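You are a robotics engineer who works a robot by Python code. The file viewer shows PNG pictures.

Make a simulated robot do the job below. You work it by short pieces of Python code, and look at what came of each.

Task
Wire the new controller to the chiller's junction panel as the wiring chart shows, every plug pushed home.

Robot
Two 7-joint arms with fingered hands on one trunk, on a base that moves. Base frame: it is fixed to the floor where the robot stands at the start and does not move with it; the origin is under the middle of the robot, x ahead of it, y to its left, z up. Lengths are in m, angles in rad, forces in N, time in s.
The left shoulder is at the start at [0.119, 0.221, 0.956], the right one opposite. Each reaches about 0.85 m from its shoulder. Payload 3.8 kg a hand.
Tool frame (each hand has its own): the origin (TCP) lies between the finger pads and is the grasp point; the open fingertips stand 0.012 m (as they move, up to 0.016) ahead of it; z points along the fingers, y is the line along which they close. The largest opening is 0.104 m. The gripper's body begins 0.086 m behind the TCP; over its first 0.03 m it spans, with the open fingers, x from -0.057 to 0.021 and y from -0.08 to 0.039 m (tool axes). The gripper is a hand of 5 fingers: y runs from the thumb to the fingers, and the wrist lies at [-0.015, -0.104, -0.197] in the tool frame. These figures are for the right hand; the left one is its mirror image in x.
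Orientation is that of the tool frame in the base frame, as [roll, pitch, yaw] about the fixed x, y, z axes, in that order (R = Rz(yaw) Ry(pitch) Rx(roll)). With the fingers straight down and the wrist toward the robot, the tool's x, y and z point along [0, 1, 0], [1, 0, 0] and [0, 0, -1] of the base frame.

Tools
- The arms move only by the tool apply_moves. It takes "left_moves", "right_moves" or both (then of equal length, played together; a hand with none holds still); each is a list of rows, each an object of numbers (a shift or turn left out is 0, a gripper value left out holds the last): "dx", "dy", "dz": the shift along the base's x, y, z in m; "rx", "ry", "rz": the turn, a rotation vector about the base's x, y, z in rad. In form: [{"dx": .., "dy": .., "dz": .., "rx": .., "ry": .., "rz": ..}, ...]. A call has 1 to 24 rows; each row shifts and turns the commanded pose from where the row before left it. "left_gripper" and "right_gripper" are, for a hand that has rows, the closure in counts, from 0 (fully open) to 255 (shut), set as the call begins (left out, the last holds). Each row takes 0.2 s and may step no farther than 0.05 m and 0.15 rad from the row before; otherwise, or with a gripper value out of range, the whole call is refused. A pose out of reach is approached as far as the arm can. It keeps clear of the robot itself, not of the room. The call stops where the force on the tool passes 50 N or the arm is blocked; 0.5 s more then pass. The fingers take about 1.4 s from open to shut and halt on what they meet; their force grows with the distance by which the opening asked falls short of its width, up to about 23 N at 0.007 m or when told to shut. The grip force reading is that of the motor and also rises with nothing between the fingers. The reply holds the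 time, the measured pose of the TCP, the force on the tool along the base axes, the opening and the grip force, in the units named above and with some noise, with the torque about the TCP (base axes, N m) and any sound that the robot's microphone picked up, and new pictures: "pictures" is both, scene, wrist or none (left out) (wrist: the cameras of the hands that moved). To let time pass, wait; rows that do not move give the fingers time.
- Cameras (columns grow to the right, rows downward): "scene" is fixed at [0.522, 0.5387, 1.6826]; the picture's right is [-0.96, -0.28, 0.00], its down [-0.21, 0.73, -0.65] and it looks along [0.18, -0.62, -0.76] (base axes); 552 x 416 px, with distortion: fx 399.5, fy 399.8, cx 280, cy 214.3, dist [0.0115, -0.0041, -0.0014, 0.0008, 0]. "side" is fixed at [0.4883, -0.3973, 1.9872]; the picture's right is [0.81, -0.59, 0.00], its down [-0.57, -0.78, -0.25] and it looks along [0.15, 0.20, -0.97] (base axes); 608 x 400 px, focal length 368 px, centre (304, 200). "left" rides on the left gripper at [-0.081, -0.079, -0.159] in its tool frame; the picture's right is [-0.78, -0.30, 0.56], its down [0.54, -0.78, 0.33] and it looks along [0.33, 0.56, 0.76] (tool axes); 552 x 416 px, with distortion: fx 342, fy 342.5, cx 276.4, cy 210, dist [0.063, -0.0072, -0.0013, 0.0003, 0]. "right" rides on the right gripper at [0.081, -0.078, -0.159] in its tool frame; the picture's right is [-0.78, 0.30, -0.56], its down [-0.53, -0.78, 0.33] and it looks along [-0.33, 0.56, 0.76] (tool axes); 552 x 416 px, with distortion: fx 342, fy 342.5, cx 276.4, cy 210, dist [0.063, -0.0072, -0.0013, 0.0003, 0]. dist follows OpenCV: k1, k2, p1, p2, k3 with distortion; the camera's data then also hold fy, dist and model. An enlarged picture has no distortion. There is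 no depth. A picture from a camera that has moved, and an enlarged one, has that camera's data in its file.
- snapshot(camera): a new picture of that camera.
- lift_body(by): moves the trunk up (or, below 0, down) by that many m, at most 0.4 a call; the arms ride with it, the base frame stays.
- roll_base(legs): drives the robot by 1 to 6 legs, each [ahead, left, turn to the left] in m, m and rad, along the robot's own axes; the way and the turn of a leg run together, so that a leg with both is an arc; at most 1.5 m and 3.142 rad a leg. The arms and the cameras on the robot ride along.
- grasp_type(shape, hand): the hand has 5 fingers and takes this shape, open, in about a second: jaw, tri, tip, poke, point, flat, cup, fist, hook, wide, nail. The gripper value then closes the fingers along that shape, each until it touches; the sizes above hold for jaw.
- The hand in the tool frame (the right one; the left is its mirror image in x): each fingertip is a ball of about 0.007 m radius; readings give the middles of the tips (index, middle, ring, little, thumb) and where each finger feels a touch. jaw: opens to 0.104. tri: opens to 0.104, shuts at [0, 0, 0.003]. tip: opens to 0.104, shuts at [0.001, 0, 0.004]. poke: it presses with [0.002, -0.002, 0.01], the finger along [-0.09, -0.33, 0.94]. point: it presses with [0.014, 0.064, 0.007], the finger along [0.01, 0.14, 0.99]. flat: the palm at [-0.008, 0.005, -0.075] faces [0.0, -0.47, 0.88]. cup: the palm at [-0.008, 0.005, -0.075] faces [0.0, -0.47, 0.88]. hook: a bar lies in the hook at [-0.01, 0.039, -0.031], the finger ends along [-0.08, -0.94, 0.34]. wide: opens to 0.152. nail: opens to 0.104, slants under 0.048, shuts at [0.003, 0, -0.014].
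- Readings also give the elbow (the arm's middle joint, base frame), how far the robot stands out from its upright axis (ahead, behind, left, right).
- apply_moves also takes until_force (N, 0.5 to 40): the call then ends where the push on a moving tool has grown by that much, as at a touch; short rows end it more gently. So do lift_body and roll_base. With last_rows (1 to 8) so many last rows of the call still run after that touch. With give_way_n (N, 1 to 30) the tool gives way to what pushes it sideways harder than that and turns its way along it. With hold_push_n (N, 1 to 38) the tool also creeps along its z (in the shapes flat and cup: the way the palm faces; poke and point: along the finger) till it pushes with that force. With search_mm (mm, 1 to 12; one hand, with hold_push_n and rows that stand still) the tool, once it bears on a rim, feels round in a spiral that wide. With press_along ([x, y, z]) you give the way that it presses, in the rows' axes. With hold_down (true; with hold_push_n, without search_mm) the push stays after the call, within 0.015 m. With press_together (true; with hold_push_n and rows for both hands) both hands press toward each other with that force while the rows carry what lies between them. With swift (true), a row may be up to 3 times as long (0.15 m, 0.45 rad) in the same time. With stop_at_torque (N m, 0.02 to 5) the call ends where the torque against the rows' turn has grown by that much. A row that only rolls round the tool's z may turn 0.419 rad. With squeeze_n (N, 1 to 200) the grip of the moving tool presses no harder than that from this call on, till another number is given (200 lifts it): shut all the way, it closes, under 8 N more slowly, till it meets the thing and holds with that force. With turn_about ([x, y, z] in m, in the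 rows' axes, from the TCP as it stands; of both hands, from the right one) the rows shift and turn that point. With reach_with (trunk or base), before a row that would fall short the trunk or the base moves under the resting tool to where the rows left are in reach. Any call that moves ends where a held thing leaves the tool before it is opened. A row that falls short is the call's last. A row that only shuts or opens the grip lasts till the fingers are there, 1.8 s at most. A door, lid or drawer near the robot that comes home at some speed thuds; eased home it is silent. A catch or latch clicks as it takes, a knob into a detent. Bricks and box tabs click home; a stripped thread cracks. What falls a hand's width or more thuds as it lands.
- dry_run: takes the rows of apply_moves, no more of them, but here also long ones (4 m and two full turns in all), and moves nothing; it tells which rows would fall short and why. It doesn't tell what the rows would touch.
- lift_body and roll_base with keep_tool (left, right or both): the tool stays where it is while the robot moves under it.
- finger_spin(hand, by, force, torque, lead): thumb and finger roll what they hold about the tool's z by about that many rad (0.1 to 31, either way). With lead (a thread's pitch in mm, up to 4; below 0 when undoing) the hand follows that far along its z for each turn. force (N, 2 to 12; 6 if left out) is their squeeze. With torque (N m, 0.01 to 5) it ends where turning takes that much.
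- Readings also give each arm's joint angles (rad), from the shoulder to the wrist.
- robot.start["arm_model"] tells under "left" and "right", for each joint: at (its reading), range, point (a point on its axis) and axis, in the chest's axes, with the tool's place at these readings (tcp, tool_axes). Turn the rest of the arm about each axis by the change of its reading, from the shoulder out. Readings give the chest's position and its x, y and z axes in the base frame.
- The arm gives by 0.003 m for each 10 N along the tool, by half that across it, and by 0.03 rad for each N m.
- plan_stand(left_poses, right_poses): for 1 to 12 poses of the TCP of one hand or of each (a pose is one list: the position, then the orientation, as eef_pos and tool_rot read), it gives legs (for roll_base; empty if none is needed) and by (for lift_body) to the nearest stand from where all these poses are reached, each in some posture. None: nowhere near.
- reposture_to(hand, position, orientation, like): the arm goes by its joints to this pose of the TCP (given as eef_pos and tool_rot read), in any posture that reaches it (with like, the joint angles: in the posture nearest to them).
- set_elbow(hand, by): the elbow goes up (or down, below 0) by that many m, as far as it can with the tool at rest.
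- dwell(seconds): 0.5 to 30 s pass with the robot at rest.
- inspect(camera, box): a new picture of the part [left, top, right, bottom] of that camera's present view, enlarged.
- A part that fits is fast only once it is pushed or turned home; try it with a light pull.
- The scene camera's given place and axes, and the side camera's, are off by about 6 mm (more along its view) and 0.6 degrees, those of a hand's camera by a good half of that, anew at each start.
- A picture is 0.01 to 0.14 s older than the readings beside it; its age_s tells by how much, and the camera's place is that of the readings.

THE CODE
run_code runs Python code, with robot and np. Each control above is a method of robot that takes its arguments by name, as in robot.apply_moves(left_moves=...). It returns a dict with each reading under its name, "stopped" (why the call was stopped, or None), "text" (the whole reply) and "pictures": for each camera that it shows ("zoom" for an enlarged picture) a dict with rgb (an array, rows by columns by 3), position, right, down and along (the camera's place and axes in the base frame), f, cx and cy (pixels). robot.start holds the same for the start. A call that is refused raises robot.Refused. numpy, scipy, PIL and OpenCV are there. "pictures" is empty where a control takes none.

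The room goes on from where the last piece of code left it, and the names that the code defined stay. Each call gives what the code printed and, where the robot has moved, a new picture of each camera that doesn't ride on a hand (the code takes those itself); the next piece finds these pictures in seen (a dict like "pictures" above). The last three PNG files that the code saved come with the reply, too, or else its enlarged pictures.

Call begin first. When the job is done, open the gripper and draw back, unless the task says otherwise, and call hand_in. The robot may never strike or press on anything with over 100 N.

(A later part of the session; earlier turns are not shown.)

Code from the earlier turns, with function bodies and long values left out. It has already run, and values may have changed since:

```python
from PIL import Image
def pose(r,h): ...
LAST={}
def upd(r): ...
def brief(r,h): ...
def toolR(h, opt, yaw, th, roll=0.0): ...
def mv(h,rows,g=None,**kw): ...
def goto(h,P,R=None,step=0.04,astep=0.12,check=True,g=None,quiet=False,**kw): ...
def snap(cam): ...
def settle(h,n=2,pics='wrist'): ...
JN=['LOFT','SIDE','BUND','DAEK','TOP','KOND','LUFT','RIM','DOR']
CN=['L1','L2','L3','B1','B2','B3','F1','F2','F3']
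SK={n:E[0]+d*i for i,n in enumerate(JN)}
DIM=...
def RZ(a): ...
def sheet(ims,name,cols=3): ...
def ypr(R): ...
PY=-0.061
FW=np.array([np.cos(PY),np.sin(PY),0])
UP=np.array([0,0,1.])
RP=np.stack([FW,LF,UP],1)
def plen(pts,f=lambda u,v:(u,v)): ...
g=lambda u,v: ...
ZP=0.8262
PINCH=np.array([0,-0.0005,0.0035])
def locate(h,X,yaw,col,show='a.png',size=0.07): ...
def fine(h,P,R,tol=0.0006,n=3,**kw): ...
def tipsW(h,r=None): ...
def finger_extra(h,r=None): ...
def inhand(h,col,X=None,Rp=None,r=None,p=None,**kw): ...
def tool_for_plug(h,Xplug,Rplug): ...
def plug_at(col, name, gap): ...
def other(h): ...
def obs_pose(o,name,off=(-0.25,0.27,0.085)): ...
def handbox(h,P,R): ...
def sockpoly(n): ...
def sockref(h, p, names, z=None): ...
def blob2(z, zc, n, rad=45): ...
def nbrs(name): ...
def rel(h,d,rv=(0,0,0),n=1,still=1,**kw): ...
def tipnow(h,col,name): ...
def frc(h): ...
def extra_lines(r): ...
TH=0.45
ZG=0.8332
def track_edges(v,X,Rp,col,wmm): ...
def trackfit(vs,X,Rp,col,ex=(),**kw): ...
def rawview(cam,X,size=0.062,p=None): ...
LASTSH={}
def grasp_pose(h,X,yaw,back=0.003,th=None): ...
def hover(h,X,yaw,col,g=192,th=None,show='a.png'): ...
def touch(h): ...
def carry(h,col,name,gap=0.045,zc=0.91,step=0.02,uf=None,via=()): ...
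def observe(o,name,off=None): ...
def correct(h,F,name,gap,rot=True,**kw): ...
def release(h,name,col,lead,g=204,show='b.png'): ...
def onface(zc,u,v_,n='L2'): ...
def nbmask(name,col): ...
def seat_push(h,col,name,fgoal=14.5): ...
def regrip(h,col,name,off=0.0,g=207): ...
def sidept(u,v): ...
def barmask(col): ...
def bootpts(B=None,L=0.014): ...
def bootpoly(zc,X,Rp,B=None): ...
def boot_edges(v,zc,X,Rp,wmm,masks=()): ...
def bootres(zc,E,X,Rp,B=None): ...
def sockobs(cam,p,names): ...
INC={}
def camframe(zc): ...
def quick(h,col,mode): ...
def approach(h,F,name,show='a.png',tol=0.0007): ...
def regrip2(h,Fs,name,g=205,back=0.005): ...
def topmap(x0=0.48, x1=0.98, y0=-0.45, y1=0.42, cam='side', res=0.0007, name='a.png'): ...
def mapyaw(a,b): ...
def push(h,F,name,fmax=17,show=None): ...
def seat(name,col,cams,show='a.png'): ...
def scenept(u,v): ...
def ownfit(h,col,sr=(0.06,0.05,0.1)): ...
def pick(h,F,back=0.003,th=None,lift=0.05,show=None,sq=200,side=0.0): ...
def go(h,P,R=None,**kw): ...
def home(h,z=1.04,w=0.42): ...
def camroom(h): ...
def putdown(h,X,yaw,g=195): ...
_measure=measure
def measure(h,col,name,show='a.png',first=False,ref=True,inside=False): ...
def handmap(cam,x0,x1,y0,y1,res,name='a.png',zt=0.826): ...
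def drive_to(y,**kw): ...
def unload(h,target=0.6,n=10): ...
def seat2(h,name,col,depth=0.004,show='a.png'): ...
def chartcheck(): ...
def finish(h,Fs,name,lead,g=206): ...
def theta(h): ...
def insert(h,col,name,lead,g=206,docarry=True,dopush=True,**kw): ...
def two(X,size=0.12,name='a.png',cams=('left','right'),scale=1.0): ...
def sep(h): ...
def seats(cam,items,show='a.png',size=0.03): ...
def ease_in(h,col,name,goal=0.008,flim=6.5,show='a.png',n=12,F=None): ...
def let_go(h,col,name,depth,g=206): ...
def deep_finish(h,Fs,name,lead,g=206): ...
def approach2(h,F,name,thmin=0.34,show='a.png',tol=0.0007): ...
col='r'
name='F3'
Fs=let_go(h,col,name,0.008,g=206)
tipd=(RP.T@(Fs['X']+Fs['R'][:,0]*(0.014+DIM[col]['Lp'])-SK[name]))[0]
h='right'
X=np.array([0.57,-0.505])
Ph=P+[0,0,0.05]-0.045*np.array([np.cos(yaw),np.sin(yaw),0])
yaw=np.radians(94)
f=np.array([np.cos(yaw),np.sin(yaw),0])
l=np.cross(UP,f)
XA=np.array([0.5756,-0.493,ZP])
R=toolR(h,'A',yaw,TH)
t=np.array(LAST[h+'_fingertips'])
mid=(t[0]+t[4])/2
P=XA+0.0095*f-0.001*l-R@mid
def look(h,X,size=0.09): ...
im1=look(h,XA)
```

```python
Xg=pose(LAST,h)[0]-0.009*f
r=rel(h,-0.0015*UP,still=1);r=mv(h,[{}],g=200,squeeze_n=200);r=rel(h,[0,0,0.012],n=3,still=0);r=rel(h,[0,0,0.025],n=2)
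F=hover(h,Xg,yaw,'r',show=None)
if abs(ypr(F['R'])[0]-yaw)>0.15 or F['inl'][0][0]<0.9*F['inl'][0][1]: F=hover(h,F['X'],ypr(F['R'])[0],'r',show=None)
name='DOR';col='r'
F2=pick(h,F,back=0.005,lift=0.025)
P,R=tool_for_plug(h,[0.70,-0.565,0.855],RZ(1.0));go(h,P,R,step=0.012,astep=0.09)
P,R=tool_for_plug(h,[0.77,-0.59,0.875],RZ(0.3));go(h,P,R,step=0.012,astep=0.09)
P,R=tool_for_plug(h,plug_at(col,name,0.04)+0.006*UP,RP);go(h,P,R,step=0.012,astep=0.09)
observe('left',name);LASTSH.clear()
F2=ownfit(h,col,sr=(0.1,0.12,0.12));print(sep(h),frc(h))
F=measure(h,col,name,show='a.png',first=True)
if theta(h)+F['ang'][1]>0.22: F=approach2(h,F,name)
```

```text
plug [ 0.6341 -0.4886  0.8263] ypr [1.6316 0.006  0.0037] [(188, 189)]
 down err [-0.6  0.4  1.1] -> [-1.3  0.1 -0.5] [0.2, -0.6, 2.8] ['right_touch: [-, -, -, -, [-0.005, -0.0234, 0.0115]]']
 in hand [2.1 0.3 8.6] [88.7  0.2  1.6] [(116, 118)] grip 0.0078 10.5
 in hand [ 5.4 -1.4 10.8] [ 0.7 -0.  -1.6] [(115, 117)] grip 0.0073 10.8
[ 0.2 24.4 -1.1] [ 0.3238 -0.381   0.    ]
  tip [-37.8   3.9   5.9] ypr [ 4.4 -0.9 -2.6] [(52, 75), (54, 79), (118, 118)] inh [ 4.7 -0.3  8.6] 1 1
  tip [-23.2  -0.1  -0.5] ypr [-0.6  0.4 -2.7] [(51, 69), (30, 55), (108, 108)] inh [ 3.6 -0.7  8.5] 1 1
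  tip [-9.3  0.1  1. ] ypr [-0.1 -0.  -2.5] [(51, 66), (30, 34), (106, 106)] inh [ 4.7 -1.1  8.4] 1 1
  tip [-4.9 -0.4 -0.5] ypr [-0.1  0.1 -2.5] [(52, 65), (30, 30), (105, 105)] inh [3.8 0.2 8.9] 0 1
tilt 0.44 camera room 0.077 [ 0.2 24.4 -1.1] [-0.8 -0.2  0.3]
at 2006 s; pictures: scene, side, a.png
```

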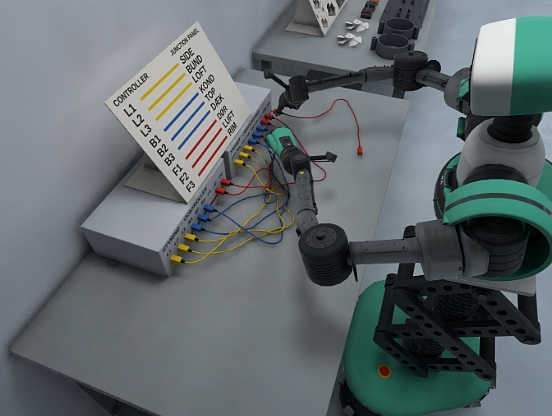

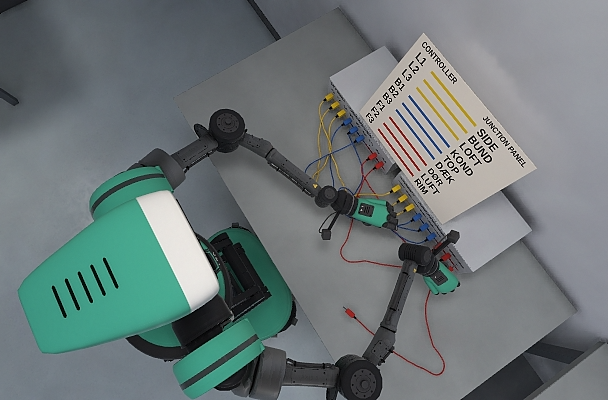

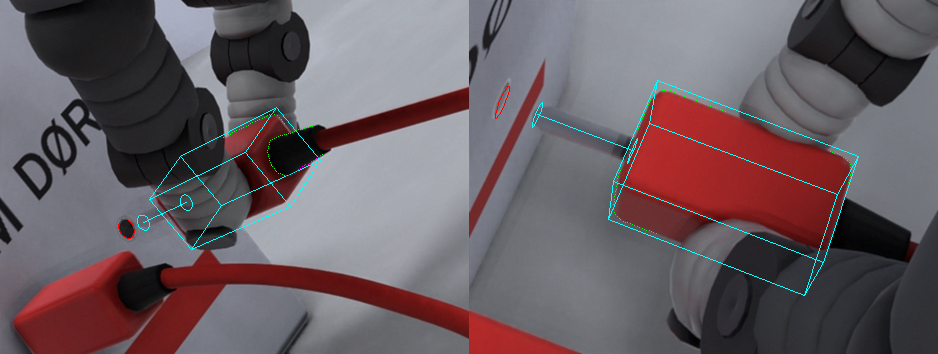

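```python
correct(h,F,name,0.0022,rot=False,until_force=4);F=_measure(h,col,name,show=None)
ok=False
if np.linalg.norm(F['tip'][1:])<0.0012:
    F,ok=ease_in(h,col,name,F=F,show='a.png',goal=0.0075);print(ok)
if ok:
    Fs=let_go(h,col,name,0.008,g=206)
    tipd=(RP.T@(Fs['X']+Fs['R'][:,0]*(0.014+DIM[col]['Lp'])-SK[name]))[0]
    if tipd>0.006 and Fs['inl'][0][0]>0.85*Fs['inl'][0][1] and abs(ypr(RP.T@Fs['R'])[2])<0.3: print(deep_finish(h,Fs,name,'R1',g=207))
```

```text
tip [-2.6  0.2 -0.3] ypr [-0.2  0.3 -2.4] [(54, 64), (29, 30), (102, 102)] inh [ 3.6 -0.4  8.2] 0 0
  in [-0.5  1.  -0. ] [ 0.  -0.3 -1.1]
  in [1.1 1.  0.9] [ 0.3  0.3 -0.4]
  in [ 3.5 -0.8 -0.4] [-1.7 -0.5 -0.1]
  tip [ 3.2 -0.2 -0. ] ypr [ 1.   0.9 -1.6] [(44, 63), (25, 31), (109, 109)] inh [ 3.7 -0.6  7.6] 0 0
   -> [ 1.5  0.4 -0.3] [-3.7 -0.6  0.2] [ 0.9 24.1  1.7] []
  tip [ 3.1  0.2 -0.2] ypr [ 0.6  0.9 -1.7] [(47, 63), (28, 29), (108, 108)] inh [ 3.2 -0.9  7.2] 0 0
   -> [ 1.5  0.2 -0.3] [-3.  -0.5 -0.3] [-1.7 23.4  1.6] []
  tip [ 6.3 -0.1 -0. ] ypr [-0.1  0.3 -1.1] [(45, 63), (28, 29), (104, 104)] inh [ 4.7 -0.9  7.4] 0 0
   -> [ 1.5 -0.  -0. ] [-3.6 -0.3  0.6] [-0.7 23.6  1.5] []
  tip [ 7.2 -0.1 -0.1] ypr [-0.4  0.3 -1.3] [(43, 61), (29, 30), (104, 104)] inh [3.8 0.5 7.3] 0 0
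   -> [ 1.5 -0.  -0. ] [-6.2  0.1  1.2] [-1.1 24.5  1.3] []
  tip [ 7.9 -0.2 -0. ] ypr [-0.6  0.7 -1.2] [(50, 62), (28, 31), (107, 107)] inh [4.6 0.4 6.8] 0 0
True
 unload [-2.8, -5.3, 1.1]
 open 0.0199 [0.6 0.1 0.2] [] []
tip [ 6.6 -0.5 -0.3] ypr [ 1.5 -1.4  2.1] [(214, 216), (82, 82)]
 regrip err [-0.7 -0.4  1.4] [ 0.3 -0.2 -0.3] []
   [ 1.4 -0.   0.1] []
 closed 0.0096 11.5 [0.  0.9 0.2] ['right_touch: [[0.0006, 0.0087, 0.0039], -, -, -, [-0.0003, -0.0073, 0.0038]]']
 hard [ 1.  25.   0.8] 22.8 [-0.9  0.4  0.5]
  tip [7.1 0.6 0.1] ypr [ 4.9 -1.   1.5] [(40, 62), (24, 25), (120, 140)] inh [ 4.  -0.5  4.7] 0 0
  tip [7.1 0.6 0.1] ypr [ 4.9 -0.8  1.1] [(41, 63), (24, 26), (119, 140)] inh [ 4.1 -0.5  4.6] 0 0
  sq [ 0.9 -0.8  0.4]
  tip [ 6.6  0.3 -0. ] ypr [2.4 0.1 0.4] [(40, 62), (26, 29), (129, 137)] inh [4.8 0.4 5.2] 0 0
  sq [0.1 1.2 0.3]
  tip [6.3 0.1 0. ] ypr [ 0.7 -0.8  0.4] [(41, 63), (27, 28), (128, 136)] inh [4.  0.7 4. ] 0 0
  tip [7.2 0.2 0.2] ypr [ 1.7 -1.6  0.7] [(41, 63), (28, 29), (136, 140)] inh [4.5 0.8 5. ] 0 0
push 6.5:3 | 8.5:7 | 9.4:9 | 11.3:12 | 12.2:11 | 15.6:10 ['heard: snap'] | 16.4:15 grip 0.0083 22.7
 unload [-7.9, -3.1, -1.1, 1.0]
 open 0.0214 [ 0.5 -3.3  1. ] ['right_touch: [-, -, -, -, [-0.0006, -0.0287, -0.0047]]'] []
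seat DOR off (fwd,left,up) mm [ 0.08  0.26 -0.19] ang [ 0.  -0.1  0. ] [(224, 233)]
True
at 2054 s; pictures: scene, side, a.png, b.png
```

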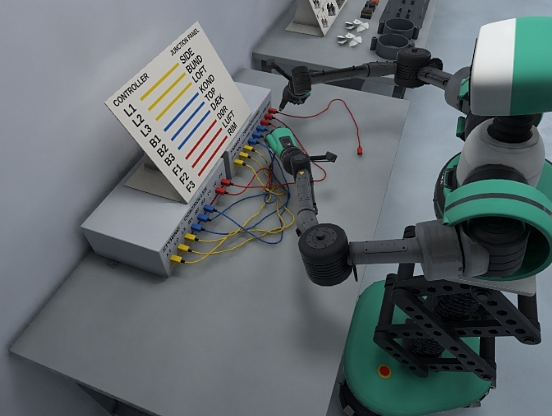

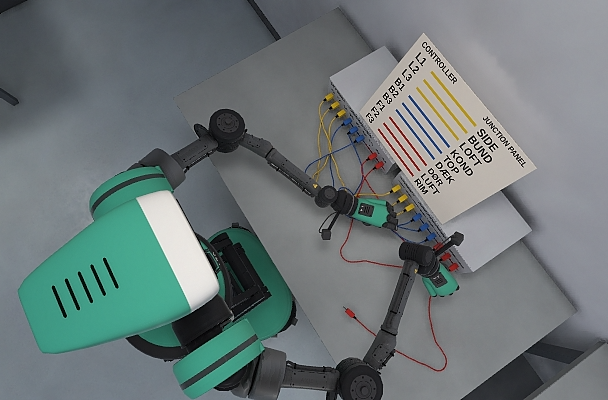

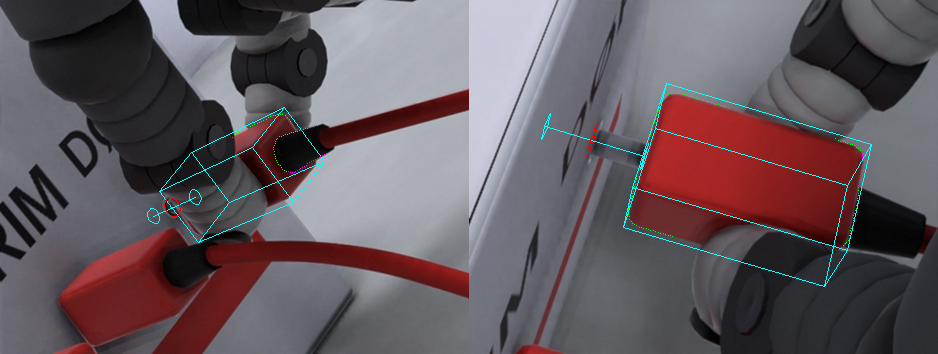

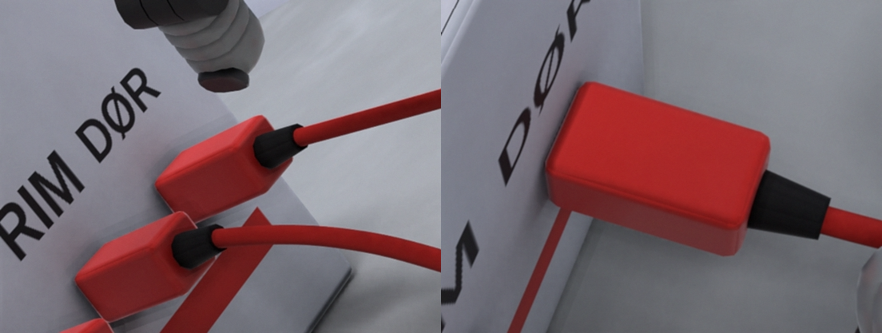

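```python
seats('right',[('LUFT','r'),('RIM','r'),('DOR','r')],show=None)
home('left',w=0.45)
P0,R0=pose(LAST,h);goto(h,[0.76,-0.58,0.95],R0,quiet=True)
F=hover(h,np.array([0.562,-0.511]),np.radians(102),'r')
if F['inl'][0][0]<0.9*F['inl'][0][1] or abs(ypr(F['R'])[0]-np.radians(102))>0.15: F=hover(h,F['X'],ypr(F['R'])[0],'r')
F2=pick(h,F,back=0.005,lift=0.016)
P,R=tool_for_plug(h,[0.58,-0.43,ZP+0.02],RZ(np.radians(95)));r=go(h,P,R,step=0.014,astep=0.08);print(frc(h).round(1),sep(h))
P,R=tool_for_plug(h,[0.64,-0.34,ZP+0.035],RZ(np.radians(90)));r=go(h,P,R,step=0.014,astep=0.08);print(frc(h).round(1),sep(h))
```

```text
LUFT [-0.22  0.17 -0.05] [-1.1  0.3  8.1] [(107, 124)]
RIM [ 0.04  0.64 -0.2 ] [-1.  -0.4  3.3] [(214, 231)]
DOR [ 0.08  0.26 -0.19] [-0.  -0.1  0. ] [(224, 233)]
cam [-0.0442  0.0412  0.2101]
plug [ 0.5616 -0.5199  0.8267] ypr [1.7609 0.0041 0.0137] [(166, 196)]
plug [ 0.563  -0.5206  0.8267] ypr [1.7611 0.006  0.0105] [(186, 190)]
 down err [ 1.3 -0.   0.2] -> [-0.4 -1.3 -0.4] [-0.1, -0.4, 1.9] ['right_touch: [-, -, -, -, [-0.005, -0.0229, 0.0122]]']
 in hand [5.7 0.9 7.3] [98.7  2.4  0.6] [(125, 127)] grip 0.0104 9.7
[-0.2  0.9  0. ] [-0.5 24.1  1.7]
[0.5 0.2 0.5] [-0.5 24.1  1.7]
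at 2081 s; pictures: scene, side, a.png
```

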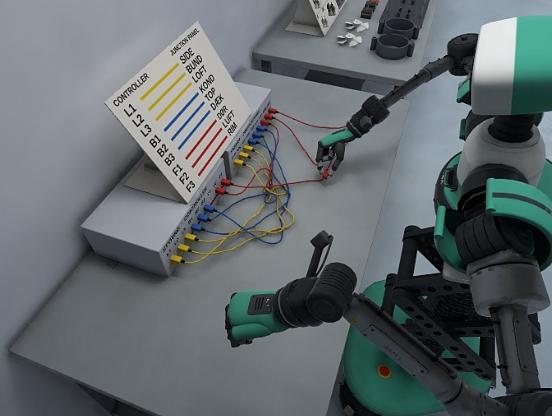

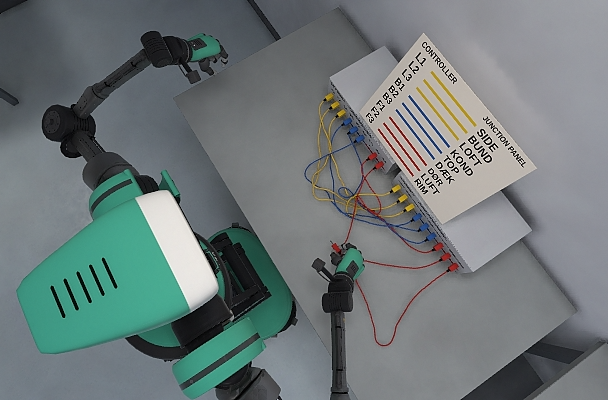

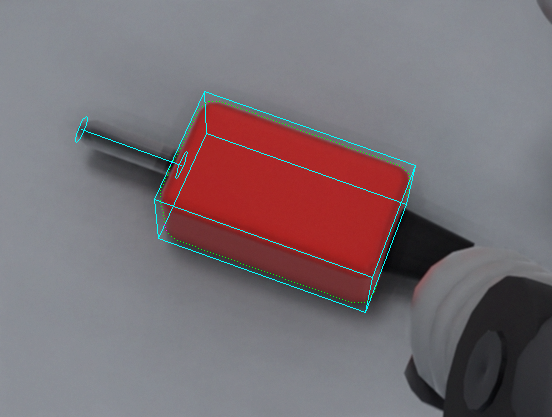

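```python
drive_to(0.14,keep_tool='right')
P,R=tool_for_plug(h,[0.66,-0.22,ZP+0.035],RZ(np.radians(92)));r=go(h,P,R,step=0.014,astep=0.08);print(frc(h).round(1),sep(h))
P,R=tool_for_plug(h,[0.72,-0.13,0.878],RZ(np.radians(80)));r=go(h,P,R,step=0.012,astep=0.08);print(frc(h).round(1),sep(h))
F2=ownfit(h,col,sr=(0.1,0.12,0.12))
```

```text
base [0.239, 0.1377, -0.059] None []
[ 0.5 -0.6 -0.3] [-0.5 24.1  1.7]
[ 0.5 -0.2  0.3] [-0.5 24.1  1.7]
 in hand [5.3 0.6 7.4] [79.5  0.4  0.2] [(126, 126)] grip 0.0094 10.5
at 2093 s; pictures: scene, side, 4158_zoom.png
```

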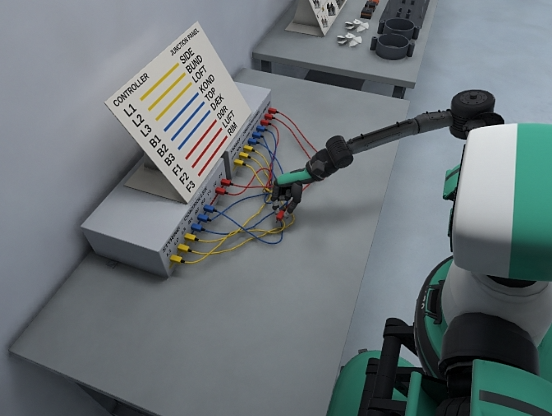

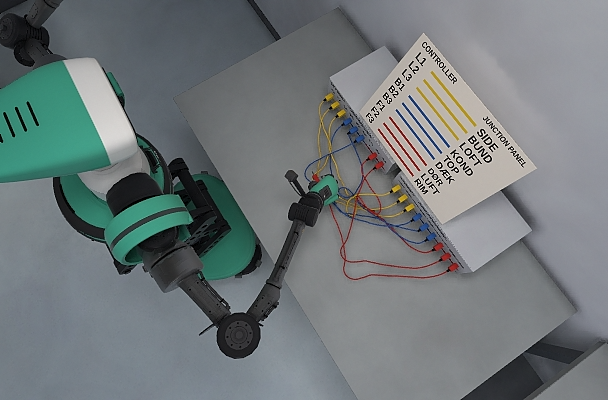

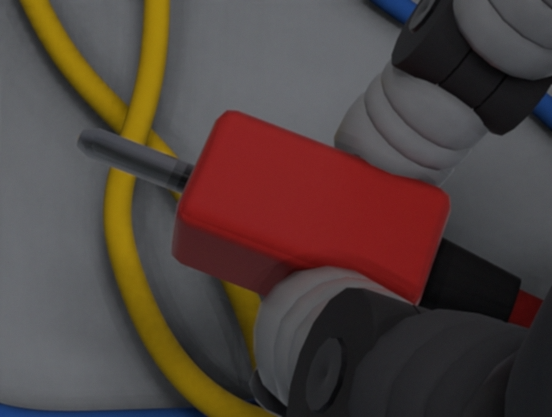

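```python
name='F1'
P,R=tool_for_plug(h,[0.79,-0.095,0.888],RZ(np.radians(60)));r=go(h,P,R,step=0.012,astep=0.08);print(frc(h).round(1),sep(h))
P,R=tool_for_plug(h,[0.82,-0.133,0.885],RZ(PY));go(h,P,R,step=0.012,astep=0.09)
P,R=tool_for_plug(h,plug_at(col,name,0.04)+0.007*UP,RP);go(h,P,R,step=0.012,astep=0.09)
observe('left',name);LASTSH.clear()
F2=ownfit(h,col,sr=(0.1,0.12,0.12));print(sep(h),frc(h))
two(SK[name]-0.04*FW,0.14,'b.png')
F=measure(h,col,name,show='a.png',first=True)
```

```text
[-0.   0.4 -1.2] [-0.5 24.1  1.7]
 in hand [5.2 0.3 8. ] [-2.2 -0.9 -1.5] [(131, 131)] grip 0.0103 10.2
[-0.9 26.1  1.7] [ 0.2423 -0.6865 -0.7   ]
  tip [-38.9   0.6   8.3] ypr [ 1.6 -3.3 -1. ] [(47, 73), (25, 25), (110, 116)] inh [4.8 1.3 8.7] 1 1
at 2106 s; pictures: scene, side, b.png, a.png
```

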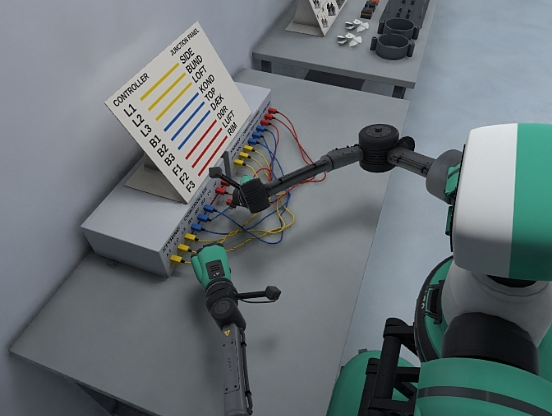

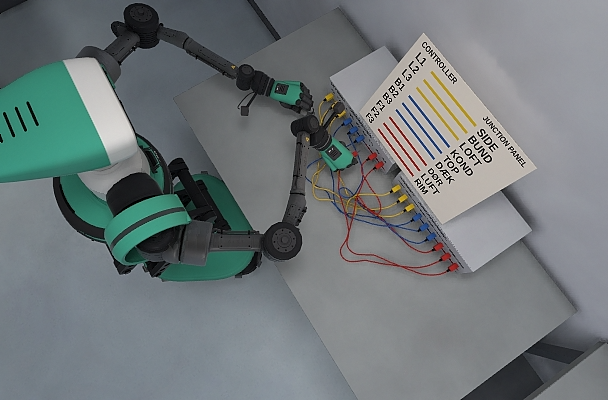

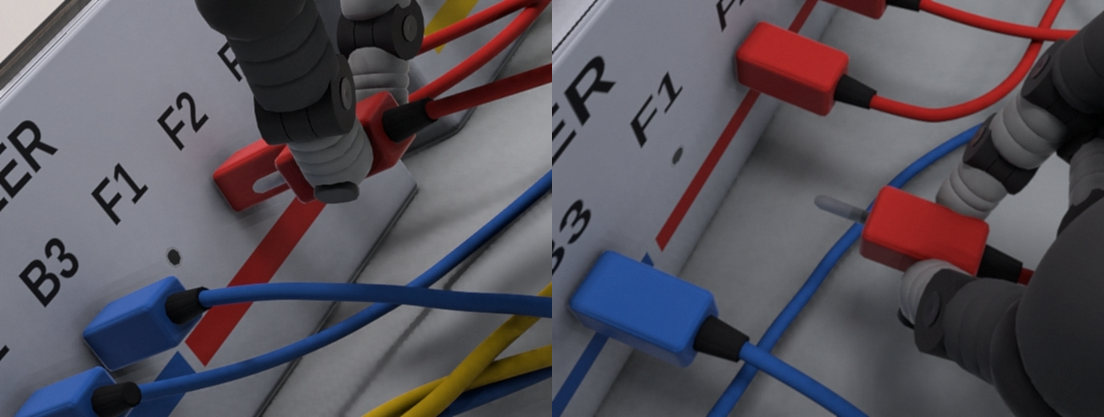

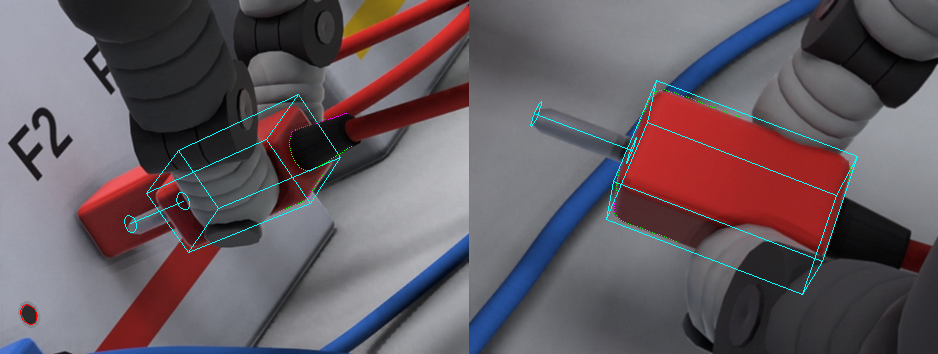

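```python
F=approach2(h,F,name);ok=False
if F['tip'][0]<-0.0035: correct(h,F,name,0.0022,rot=False,until_force=4);F=_measure(h,col,name,show='a.png')
if np.linalg.norm(F['tip'][1:])<0.0011 and theta(h)>0.25 and abs(F['ang'][1])<0.2:
    F,ok=ease_in(h,col,name,F=F,show='b.png',goal=0.0075);print(ok)
```

```text
tip [-21.8   1.2   0.1] ypr [-0.2 -0.4 -1. ] [(42, 67), (20, 28), (113, 119)] inh [5.1 0.1 8.7] 1 1
  tip [-9.5 -1.2 -0.9] ypr [-0.3  0.5 -1. ] [(44, 65), (0, 8), (117, 117)] inh [5.4 1.1 9.3] 1 1
  tip [-3.2 -0.1 -0.1] ypr [ 0.2  0.5 -0.8] [(46, 64), (0, 0), (115, 115)] inh [5.1 2.5 9.6] 0 1
tilt 0.43 camera room 0.076 [-0.9 26.1  1.7] [-0.2 -0.6  0.9]
  in [-1.4 -1.2 -0.3] [ 0.1  0.  -1. ]
  in [ 1.9 -1.4 -0.4] [-0.9 -1.5 -0.1]
  tip [ 0.8  0.  -0.1] ypr [-0.1  0.8 -0. ] [(41, 62), (0, 0), (114, 114)] inh [4.3 0.9 8.8] 0 0
   -> [ 1.5 -0.  -0. ] [-0.9 -0.6 -0.1] [-0.9 26.1  1.7] []
  tip [ 2.1 -0.  -0.1] ypr [-0.7  2.9 -0.3] [(43, 62), (0, 0), (125, 125)] inh [4.3 1.6 9. ] 0 0
   -> [ 0.4 -0.3 -1.1] [-2.4 -3.3 -0.8] [ 3.7 25.   1.8] []
  tip [ 2.3  0.1 -0.1] ypr [1.1 1.1 1.1] [(41, 64), (0, 0), (106, 106)] inh [5.  2.  7.8] 0 0
   -> [ 1.5  0.4 -0.4] [-0.8  0.4 -0.6] [ 0.  20.8  1. ] []
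  tip [3.3 0.1 0. ] ypr [ 1.7 -0.3  1.7] [(40, 63), (0, 0), (107, 107)] inh [4.6 2.1 8.6] 0 0
   -> [1.5 0.6 0.1] [-1.9 -0.9  0.6] [ 0.8 22.5  1.8] []
  tip [4.5 0.  0.1] ypr [ 0.9 -1.7  1.4] [(43, 64), (0, 0), (121, 138)] inh [3.9 1.7 7. ] 0 0
   -> [1.5 0.3 0.6] [2.  0.8 0.1] [ 0.6 21.2  1.5] ["stopped in row 4 (right hand): the force on the tool changed by as much as was asked; the commanded pose now lies on the row's line, as far along as the tool got"]
  tip [5.6 0.1 0.3] ypr [ 0.2 -3.2  0.5] [(42, 62), (2, 2), (122, 131)] inh [4.4 2.2 7. ] 0 0
   -> [0.4 0.1 1.2] [-0.2  0.7 -0.5] [-0.9 21.2  0.2] []
  tip [5.8 0.1 0.2] ypr [ 1.4 -1.  -0.6] [(40, 55), (1, 1), (124, 136)] inh [3.8 1.9 8. ] 0 0
   -> [1.5 0.5 0.4] [ 2.8  1.3 -0.3] [-1.3 20.2  0.3] ["stopped in row 4 (right hand): the force on the tool changed by as much as was asked; the commanded pose now lies on the row's line, as far along as the tool got"]
  tip [6.9 0.1 0. ] ypr [ 0.3 -0.3  0.5] [(39, 52), (3, 4), (118, 128)] inh [2.9 3.  8.7] 0 0
   -> [1.5 0.  0. ] [-0.2  1.   0.1] [-1.4 20.6  0.7] []
  tip [ 6.9 -0.1 -0.1] ypr [-0.4  0.4  0.8] [(40, 56), (4, 6), (99, 99)] inh [2.5 3.1 9. ] 0 0
   -> [ 1.5 -0.  -0. ] [-1.3  1.1 -1.2] [-0.9 19.9  0.8] ["stopped in row 4 (right hand): the force on the tool changed by as much as was asked; the commanded pose now lies on the row's line, as far along as the tool got"]
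  tip [ 7.8  0.  -0.3] ypr [0.4 1.9 0.6] [(39, 57), (0, 1), (102, 103)] inh [4.3 1.5 9.1] 0 0
True
at 2138 s; pictures: scene, side, a.png, b.png
```

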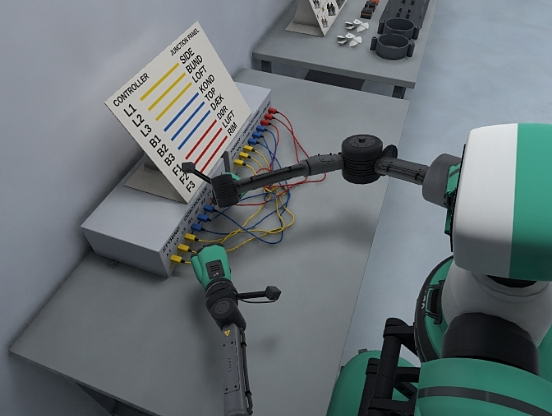

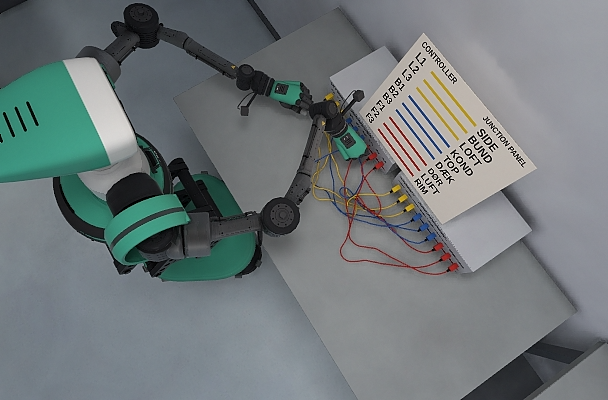

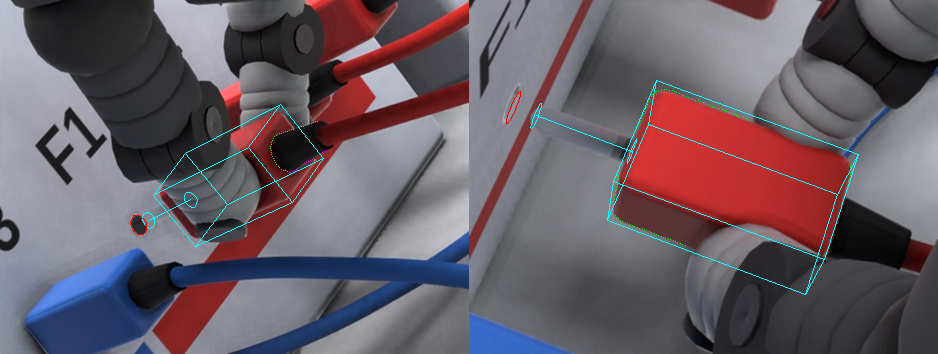

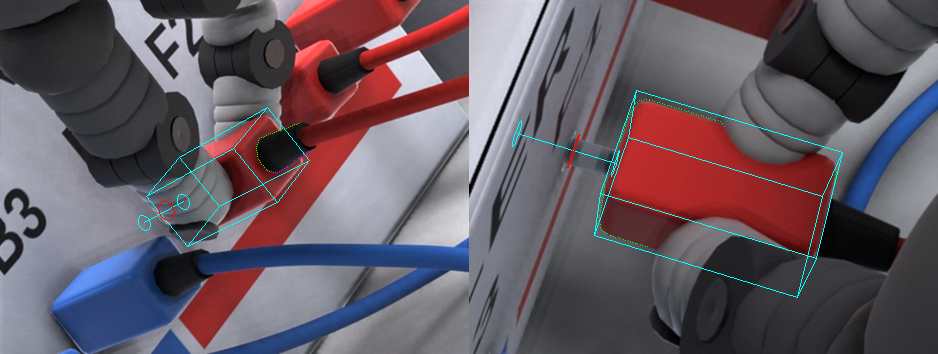

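```python
Fs=let_go(h,col,name,0.008,g=208)
tipd=(RP.T@(Fs['X']+Fs['R'][:,0]*(0.014+DIM[col]['Lp'])-SK[name]))[0]
if tipd>0.0055 and Fs['inl'][0][0]>0.85*Fs['inl'][0][1] and abs(ypr(RP.T@Fs['R'])[2])<0.3: print(deep_finish(h,Fs,name,'R1',g=209))
```

```text
unload [0.3]
 open 0.0194 [-0.3  0.2 -0.1] [] []
tip [ 7.7  1.3 -0.5] ypr [ 1.3 -0.7 -0.6] [(234, 234), (46, 47)]
 regrip err [-0.2  1.4  1.3] [-0.6 -1.2  1. ] ['right_touch: [[-0.0019, 0.0309, -0.014], -, -, -, [-0.0002, -0.0287, -0.0041]]']
   [-1.2 -0.   1.8] ['right_touch: [[-0.0019, 0.0297, -0.0096], -, -, -, [0.0008, -0.0306, -0.0043]]']
 closed 0.0097 11.4 [ 0.2  0.  -0.6] ['right_touch: [[0.0013, 0.0078, 0.0035], -, -, -, [-0.0001, -0.0065, 0.0029]]']
 hard [ 1.4 22.9  1.4] 23.1 [-0.3 -1.   0.7]
  tip [6.8 0.3 0.1] ypr [ 2.5 -0.7  0.4] [(41, 63), (0, 0), (104, 104)] inh [3.  1.1 4.4] 0 0
  sq [0.7 0.3 0.1]
  tip [7.2 0.3 0.4] ypr [ 3.1 -2.3 -0.5] [(41, 56), (0, 0), (131, 146)] inh [4.9 1.8 4. ] 0 0
  sq [-0.   0.1  0.1]
  tip [ 7.6  0.1 -0.1] ypr [0.3 0.3 0. ] [(40, 52), (2, 2), (124, 140)] inh [4.4 0.6 4.5] 0 0
  tip [ 7.6 -0.  -0.1] ypr [-0.1  0.5 -0.1] [(40, 56), (3, 3), (125, 138)] inh [4.1 1.1 5. ] 0 0
push 7.6:5 | 8.7:6 | 9.6:8 | 10.8:12 | 15.8:9 ['heard: snap'] | 14.2:13 | 14.4:15 grip 0.0083 22.7
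 unload [-9.4, -5.3, -1.5, 1.0]
 open 0.0195 [-0.1 -1.9  0.7] ['right_touch: [-, -, -, -, [0.0005, -0.0291, -0.0035]]'] []
seat F1 off (fwd,left,up) mm [ 0.69  0.65 -0.14] ang [-0.3  0.3  1. ] [(227, 230)]
True
at 2169 s; pictures: scene, side, a.png, b.png
```

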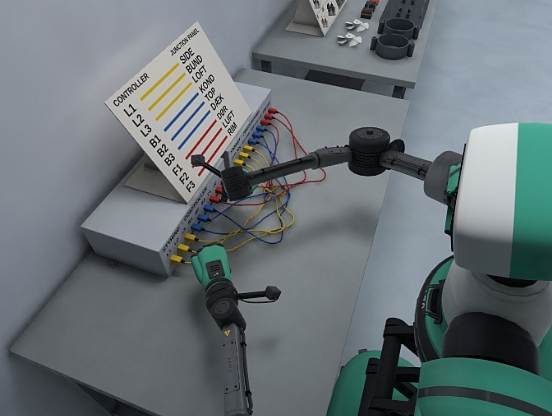

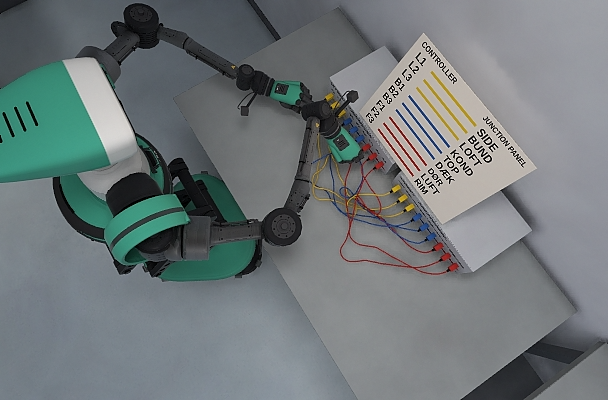

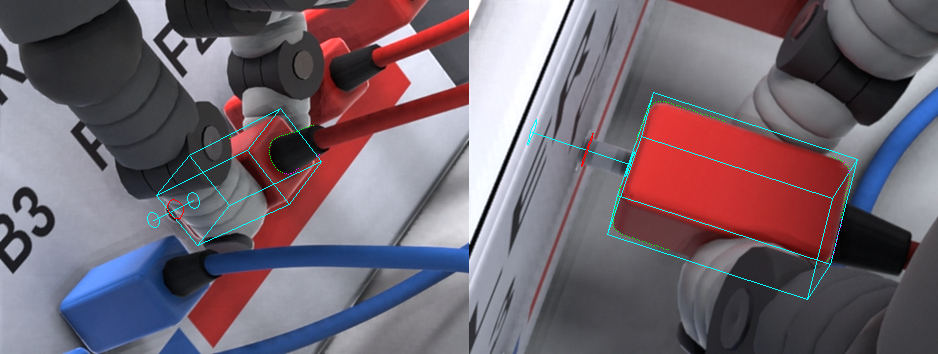

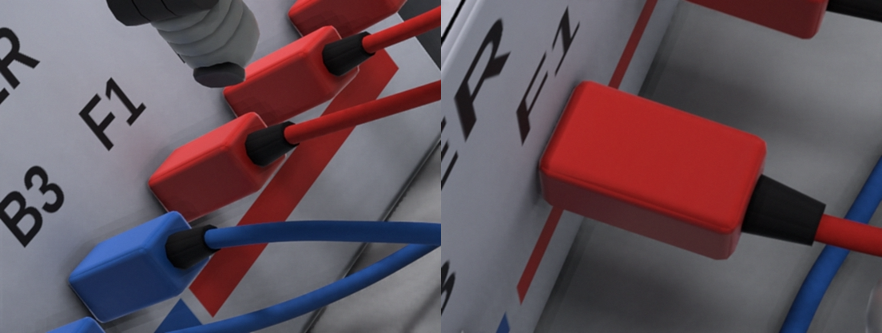

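```python
COL={n:c for L in (CN,JN) for n,c in zip(L,'yyybbbrrr')}
def scan(h,L,idx,name):
    out=[];ims=[]
    for i in idx:
        n=L[i];R=toolR(h,'A',PY,TH);P=plug_at(COL[n],n,-DIM[COL[n]]['Lp'])+0.045*UP-0.030*FW-R@PINCH
        goto(h,P,R,step=0.02,quiet=True);r=mv(h,[{},{}]);p=snap(h)
        for k in (i-1,i,i+1):
            if not 0<=k<9: continue
            m=L[k];c=COL[m];X=plug_at(c,m,-DIM[c]['Lp'])
            try:
                v=rawview(h,X,p=p);F=trackfit([v],X,RP,c,sp=(0.003,0.0007,0.0005),sr=(0.2,0.03,0.05))
                out.append((i,k,(RP.T@(F['X']-X)*1000)[0],F['inl'][0]))
            except Exception as e: pass
        z=rawview(h,SK[n]-0.008*FW,size=0.03,p=p)['z'];ims.append(Image.fromarray(np.clip(np.asarray(z['rgb'])*1.4,0,255).astype('uint8')).resize((414,312)))
    sheet(ims,name);return out
def solve(out,L):
    rows=[o for o in out if o[3][0]>150];views=sorted({o[0] for o in rows});A=[];b=[]
    for i,k,d,_ in rows:
        a=np.zeros(9+len(views)+1);a[k]=1;a[9+views.index(i)]=1;a[-1]=k-i;A.append(a);b.append(d)
    for j in range(len(views)): a=np.zeros(9+len(views)+1);a[9+j]=0.3;A.append(a);b.append(0)
    x=np.linalg.lstsq(np.array(A),np.array(b),rcond=None)[0];print({n:round(float(v),2) for n,v in zip(L,x[:9])},'slope',round(x[-1],2),'res',np.std((np.array(A)@x-b)[:len(rows)]).round(2));return x[:9]
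home('left',w=0.45)
print(CN,JN)
oc=scan('right',CN,[8,7,6,5,4,3,2,1,0],'a.png')
print([(CN[i],CN[k],round(d,2),q[0]) for i,k,d,q in oc]);xc=solve(oc,CN)
```

```text
['L1', 'L2', 'L3', 'B1', 'B2', 'B3', 'F1', 'F2', 'F3'] ['LOFT', 'SIDE', 'BUND', 'DAEK', 'TOP', 'KOND', 'LUFT', 'RIM', 'DOR']
[('F3', 'F2', np.float64(0.7), 222), ('F3', 'F3', np.float64(1.03), 232), ('F2', 'F1', np.float64(-0.76), 178), ('F2', 'F2', np.float64(-1.05), 218), ('F2', 'F3', np.float64(-0.68), 218), ('F1', 'B3', np.float64(0.69), 215), ('F1', 'F1', np.float64(0.75), 225), ('F1', 'F2', np.float64(0.43), 214), ('B3', 'B2', np.float64(0.2), 225), ('B3', 'B3', np.float64(0.42), 231), ('B3', 'F1', np.float64(0.52), 218), ('B2', 'B1', np.float64(1.8), 167), ('B2', 'B2', np.float64(1.64), 220), ('B2', 'B3', np.float64(1.97), 217), ('B1', 'L3', np.float64(0.13), 222), ('B1', 'B1', np.float64(0.18), 221), ('B1', 'B2', np.float64(-0.02), 213), ('L3', 'L2', np.float64(-0.23), 225), ('L3', 'L3', np.float64(0.28), 230), ('L3', 'B1', np.float64(0.41), 211), ('L2', 'L1', np.float64(-0.23), 203), ('L2', 'L2', np.float64(-0.54), 216), ('L2', 'L3', np.float64(-0.07), 210), ('L1', 'L1', np.float64(0.91), 220), ('L1', 'L2', np.float64(0.56), 216)]
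{'L1': 0.47, 'L2': 0.07, 'L3': 0.51, 'B1': 0.57, 'B2': 0.33, 'B3': 0.57, 'F1': 0.52, 'F2': 0.17, 'F3': 0.45} slope 0.06 res 0.03
at 2186 s; pictures: scene, side, a.png
```

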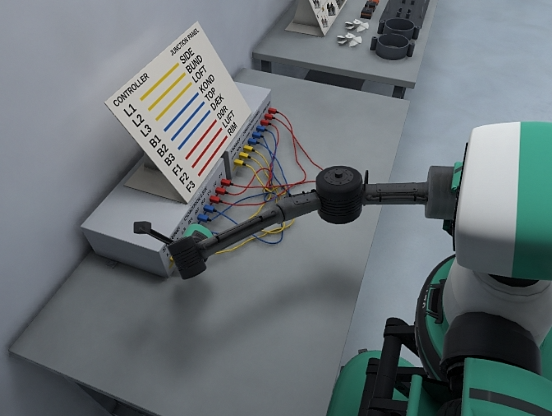

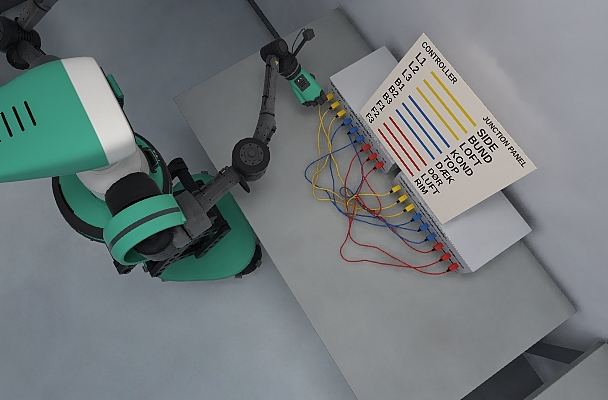

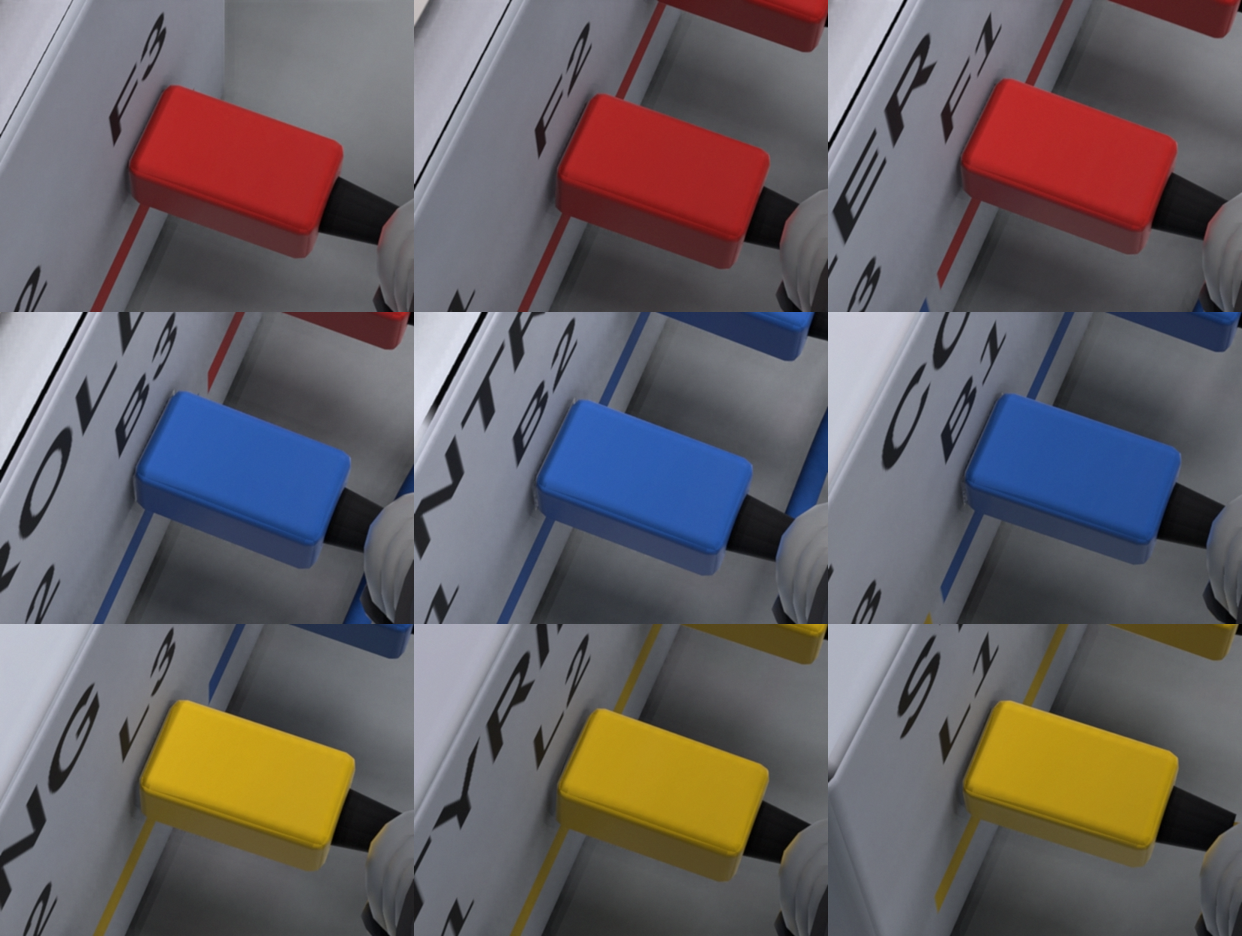

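```python
def repush(h,name,g=209,fgoal=15):
    col=COL[name];X=plug_at(col,name,-DIM[col]['Lp']+0.0003)
    mv(h,[{}],g=g);R=toolR(h,'A',PY,TH);P=X-0.005*FW-R@PINCH
    goto(h,P+0.045*UP-0.025*FW,R,step=0.02,quiet=True);mv(h,[{}])
    regrip2(h,dict(X=X,R=RP,col=col),name,g=g);INC.pop(h,None)
    r=rel(h,0.0007*FW,still=0);mv(h,[{},{}],g=255,squeeze_n=200);print(' hard',sep(h),LAST[h+'_finger_force'],frc(h).round(1),extra_lines(LAST))
    f=frc(h)
    if np.abs(f[1:]).max()>2: rel(h,RP@np.array([0,*(np.clip(f[1:]*0.0002,-0.001,0.001))]),still=2);print('  relax',frc(h).round(1))
    print(' push',seat_push(h,col,name,fgoal=fgoal),frc(h).round(1))
    for i in range(6):
        f=frc(h)[0]
        if f>-6.5: break
        rel(h,-FW*min(0.002,max(0.0006,(-5-f)*0.00025)),still=2)
    f=frc(h).round(1);r=mv(h,[{}],g=g);r=mv(h,[{}]);print(' open from',f,r[h+'_finger_gap'],frc(h).round(1),touch(h),extra_lines(r))
    r=rel(h,[0,0,0.016],n=4,still=0,until_force=5)
    if r['stopped']: brief(r,h);raise RuntimeError('snag')
    rel(h,UP*0.025-0.028*FW,n=3,still=1)
repush('right','L2')
seats('right',[('L1','y'),('L2','y'),('L3','y')],show='a.png')
```

```text
regrip err [-0.7  0.5 -1. ] [ 0.3 -0.3  2.3] ['right_touch: [[-0.0018, 0.0289, -0.0113], -, -, -, [-0.0012, -0.0289, -0.0053]]']
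   [ 0.1  0.2 -0.2] ['right_touch: [[-0.0032, 0.0302, -0.0158], -, -, -, [-0.001, -0.0295, -0.0035]]']
 closed 0.0116 10.5 [-0.8 -0.5 -0.6] ['right_touch: [[0.0018, 0.0078, 0.0037], -, -, -, [0.0002, -0.0071, 0.0032]]']
 hard [ 2.7 23.5  2.6] 22.5 [-1.  -0.7 -0.6] []
 push ['8.1:4', '9.9:9', '9.7:11', '10.2:15'] [-15.   -1.3   0.3]
 open from [-5.   0.2 -0.3] 0.0176 [ 0.5 -1.4  0.7] ['right_touch: [[-0.002, 0.0293, -0.0163], -, -, -, [-0.0005, -0.0294, -0.0046]]'] []
L1 [-1.06 -0.44 -0.06] [-0.4 -0.9 -3.8] [(200, 227)]
L2 [-0.57 -0.41  0.05] [-0.7  0.1  5. ] [(227, 228)]
L3 [-1.03 -0.68  0.11] [ 0.5 -0.8 -2.6] [(214, 223)]
cam [-0.0427  0.0761  0.2221]
at 2208 s; pictures: scene, side, a.png
```

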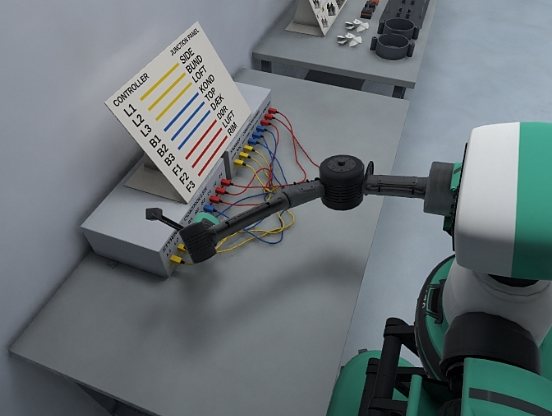

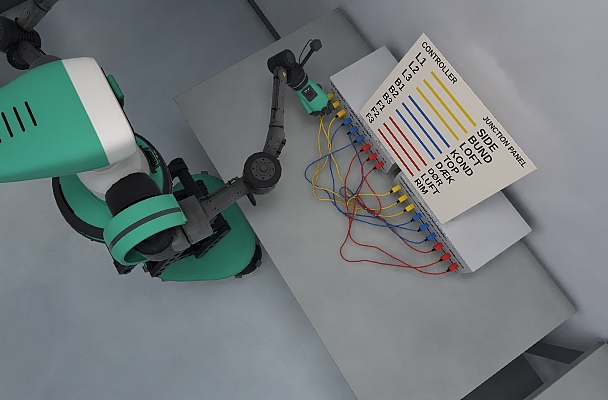

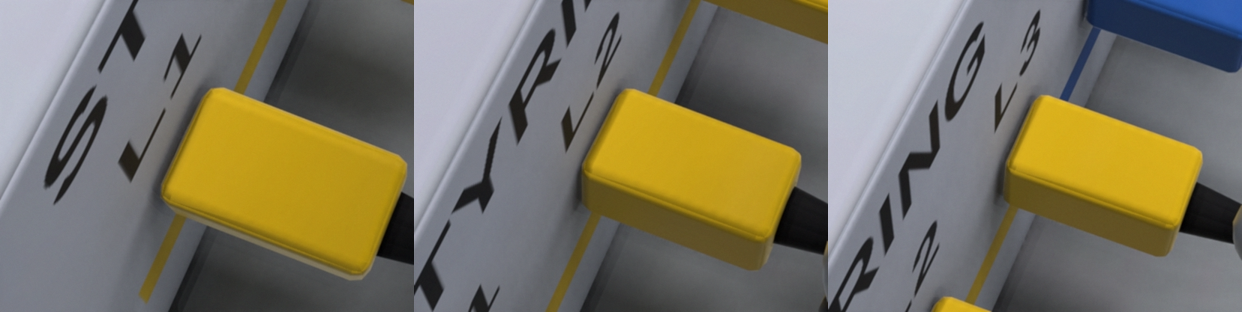

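```python
for t in (3,12):
    upd(robot.dwell(seconds=t));seats('right',[('L1','y'),('L2','y'),('L3','y')],show='a.png',size=0.016)
```

```text
L1 [-1.11 -0.65 -0.04] [-0.4 -1.  -3.4] [(201, 226)]
L2 [-0.62 -0.66  0.1 ] [-0.6  0.1  5.1] [(225, 227)]
L3 [-1.07 -0.92  0.17] [ 0.5 -0.7 -2.6] [(217, 223)]
cam [-0.0425  0.0763  0.2218]
L1 [-1.1  -0.64 -0.05] [-0.5 -1.  -3.4] [(196, 226)]
L2 [-0.61 -0.66  0.1 ] [-0.6  0.1  5.1] [(227, 228)]
L3 [-1.06 -0.92  0.18] [ 0.5 -0.7 -2.6] [(218, 223)]
cam [-0.0425  0.0763  0.2218]
at 2223 s; pictures: scene, side, a.png
```

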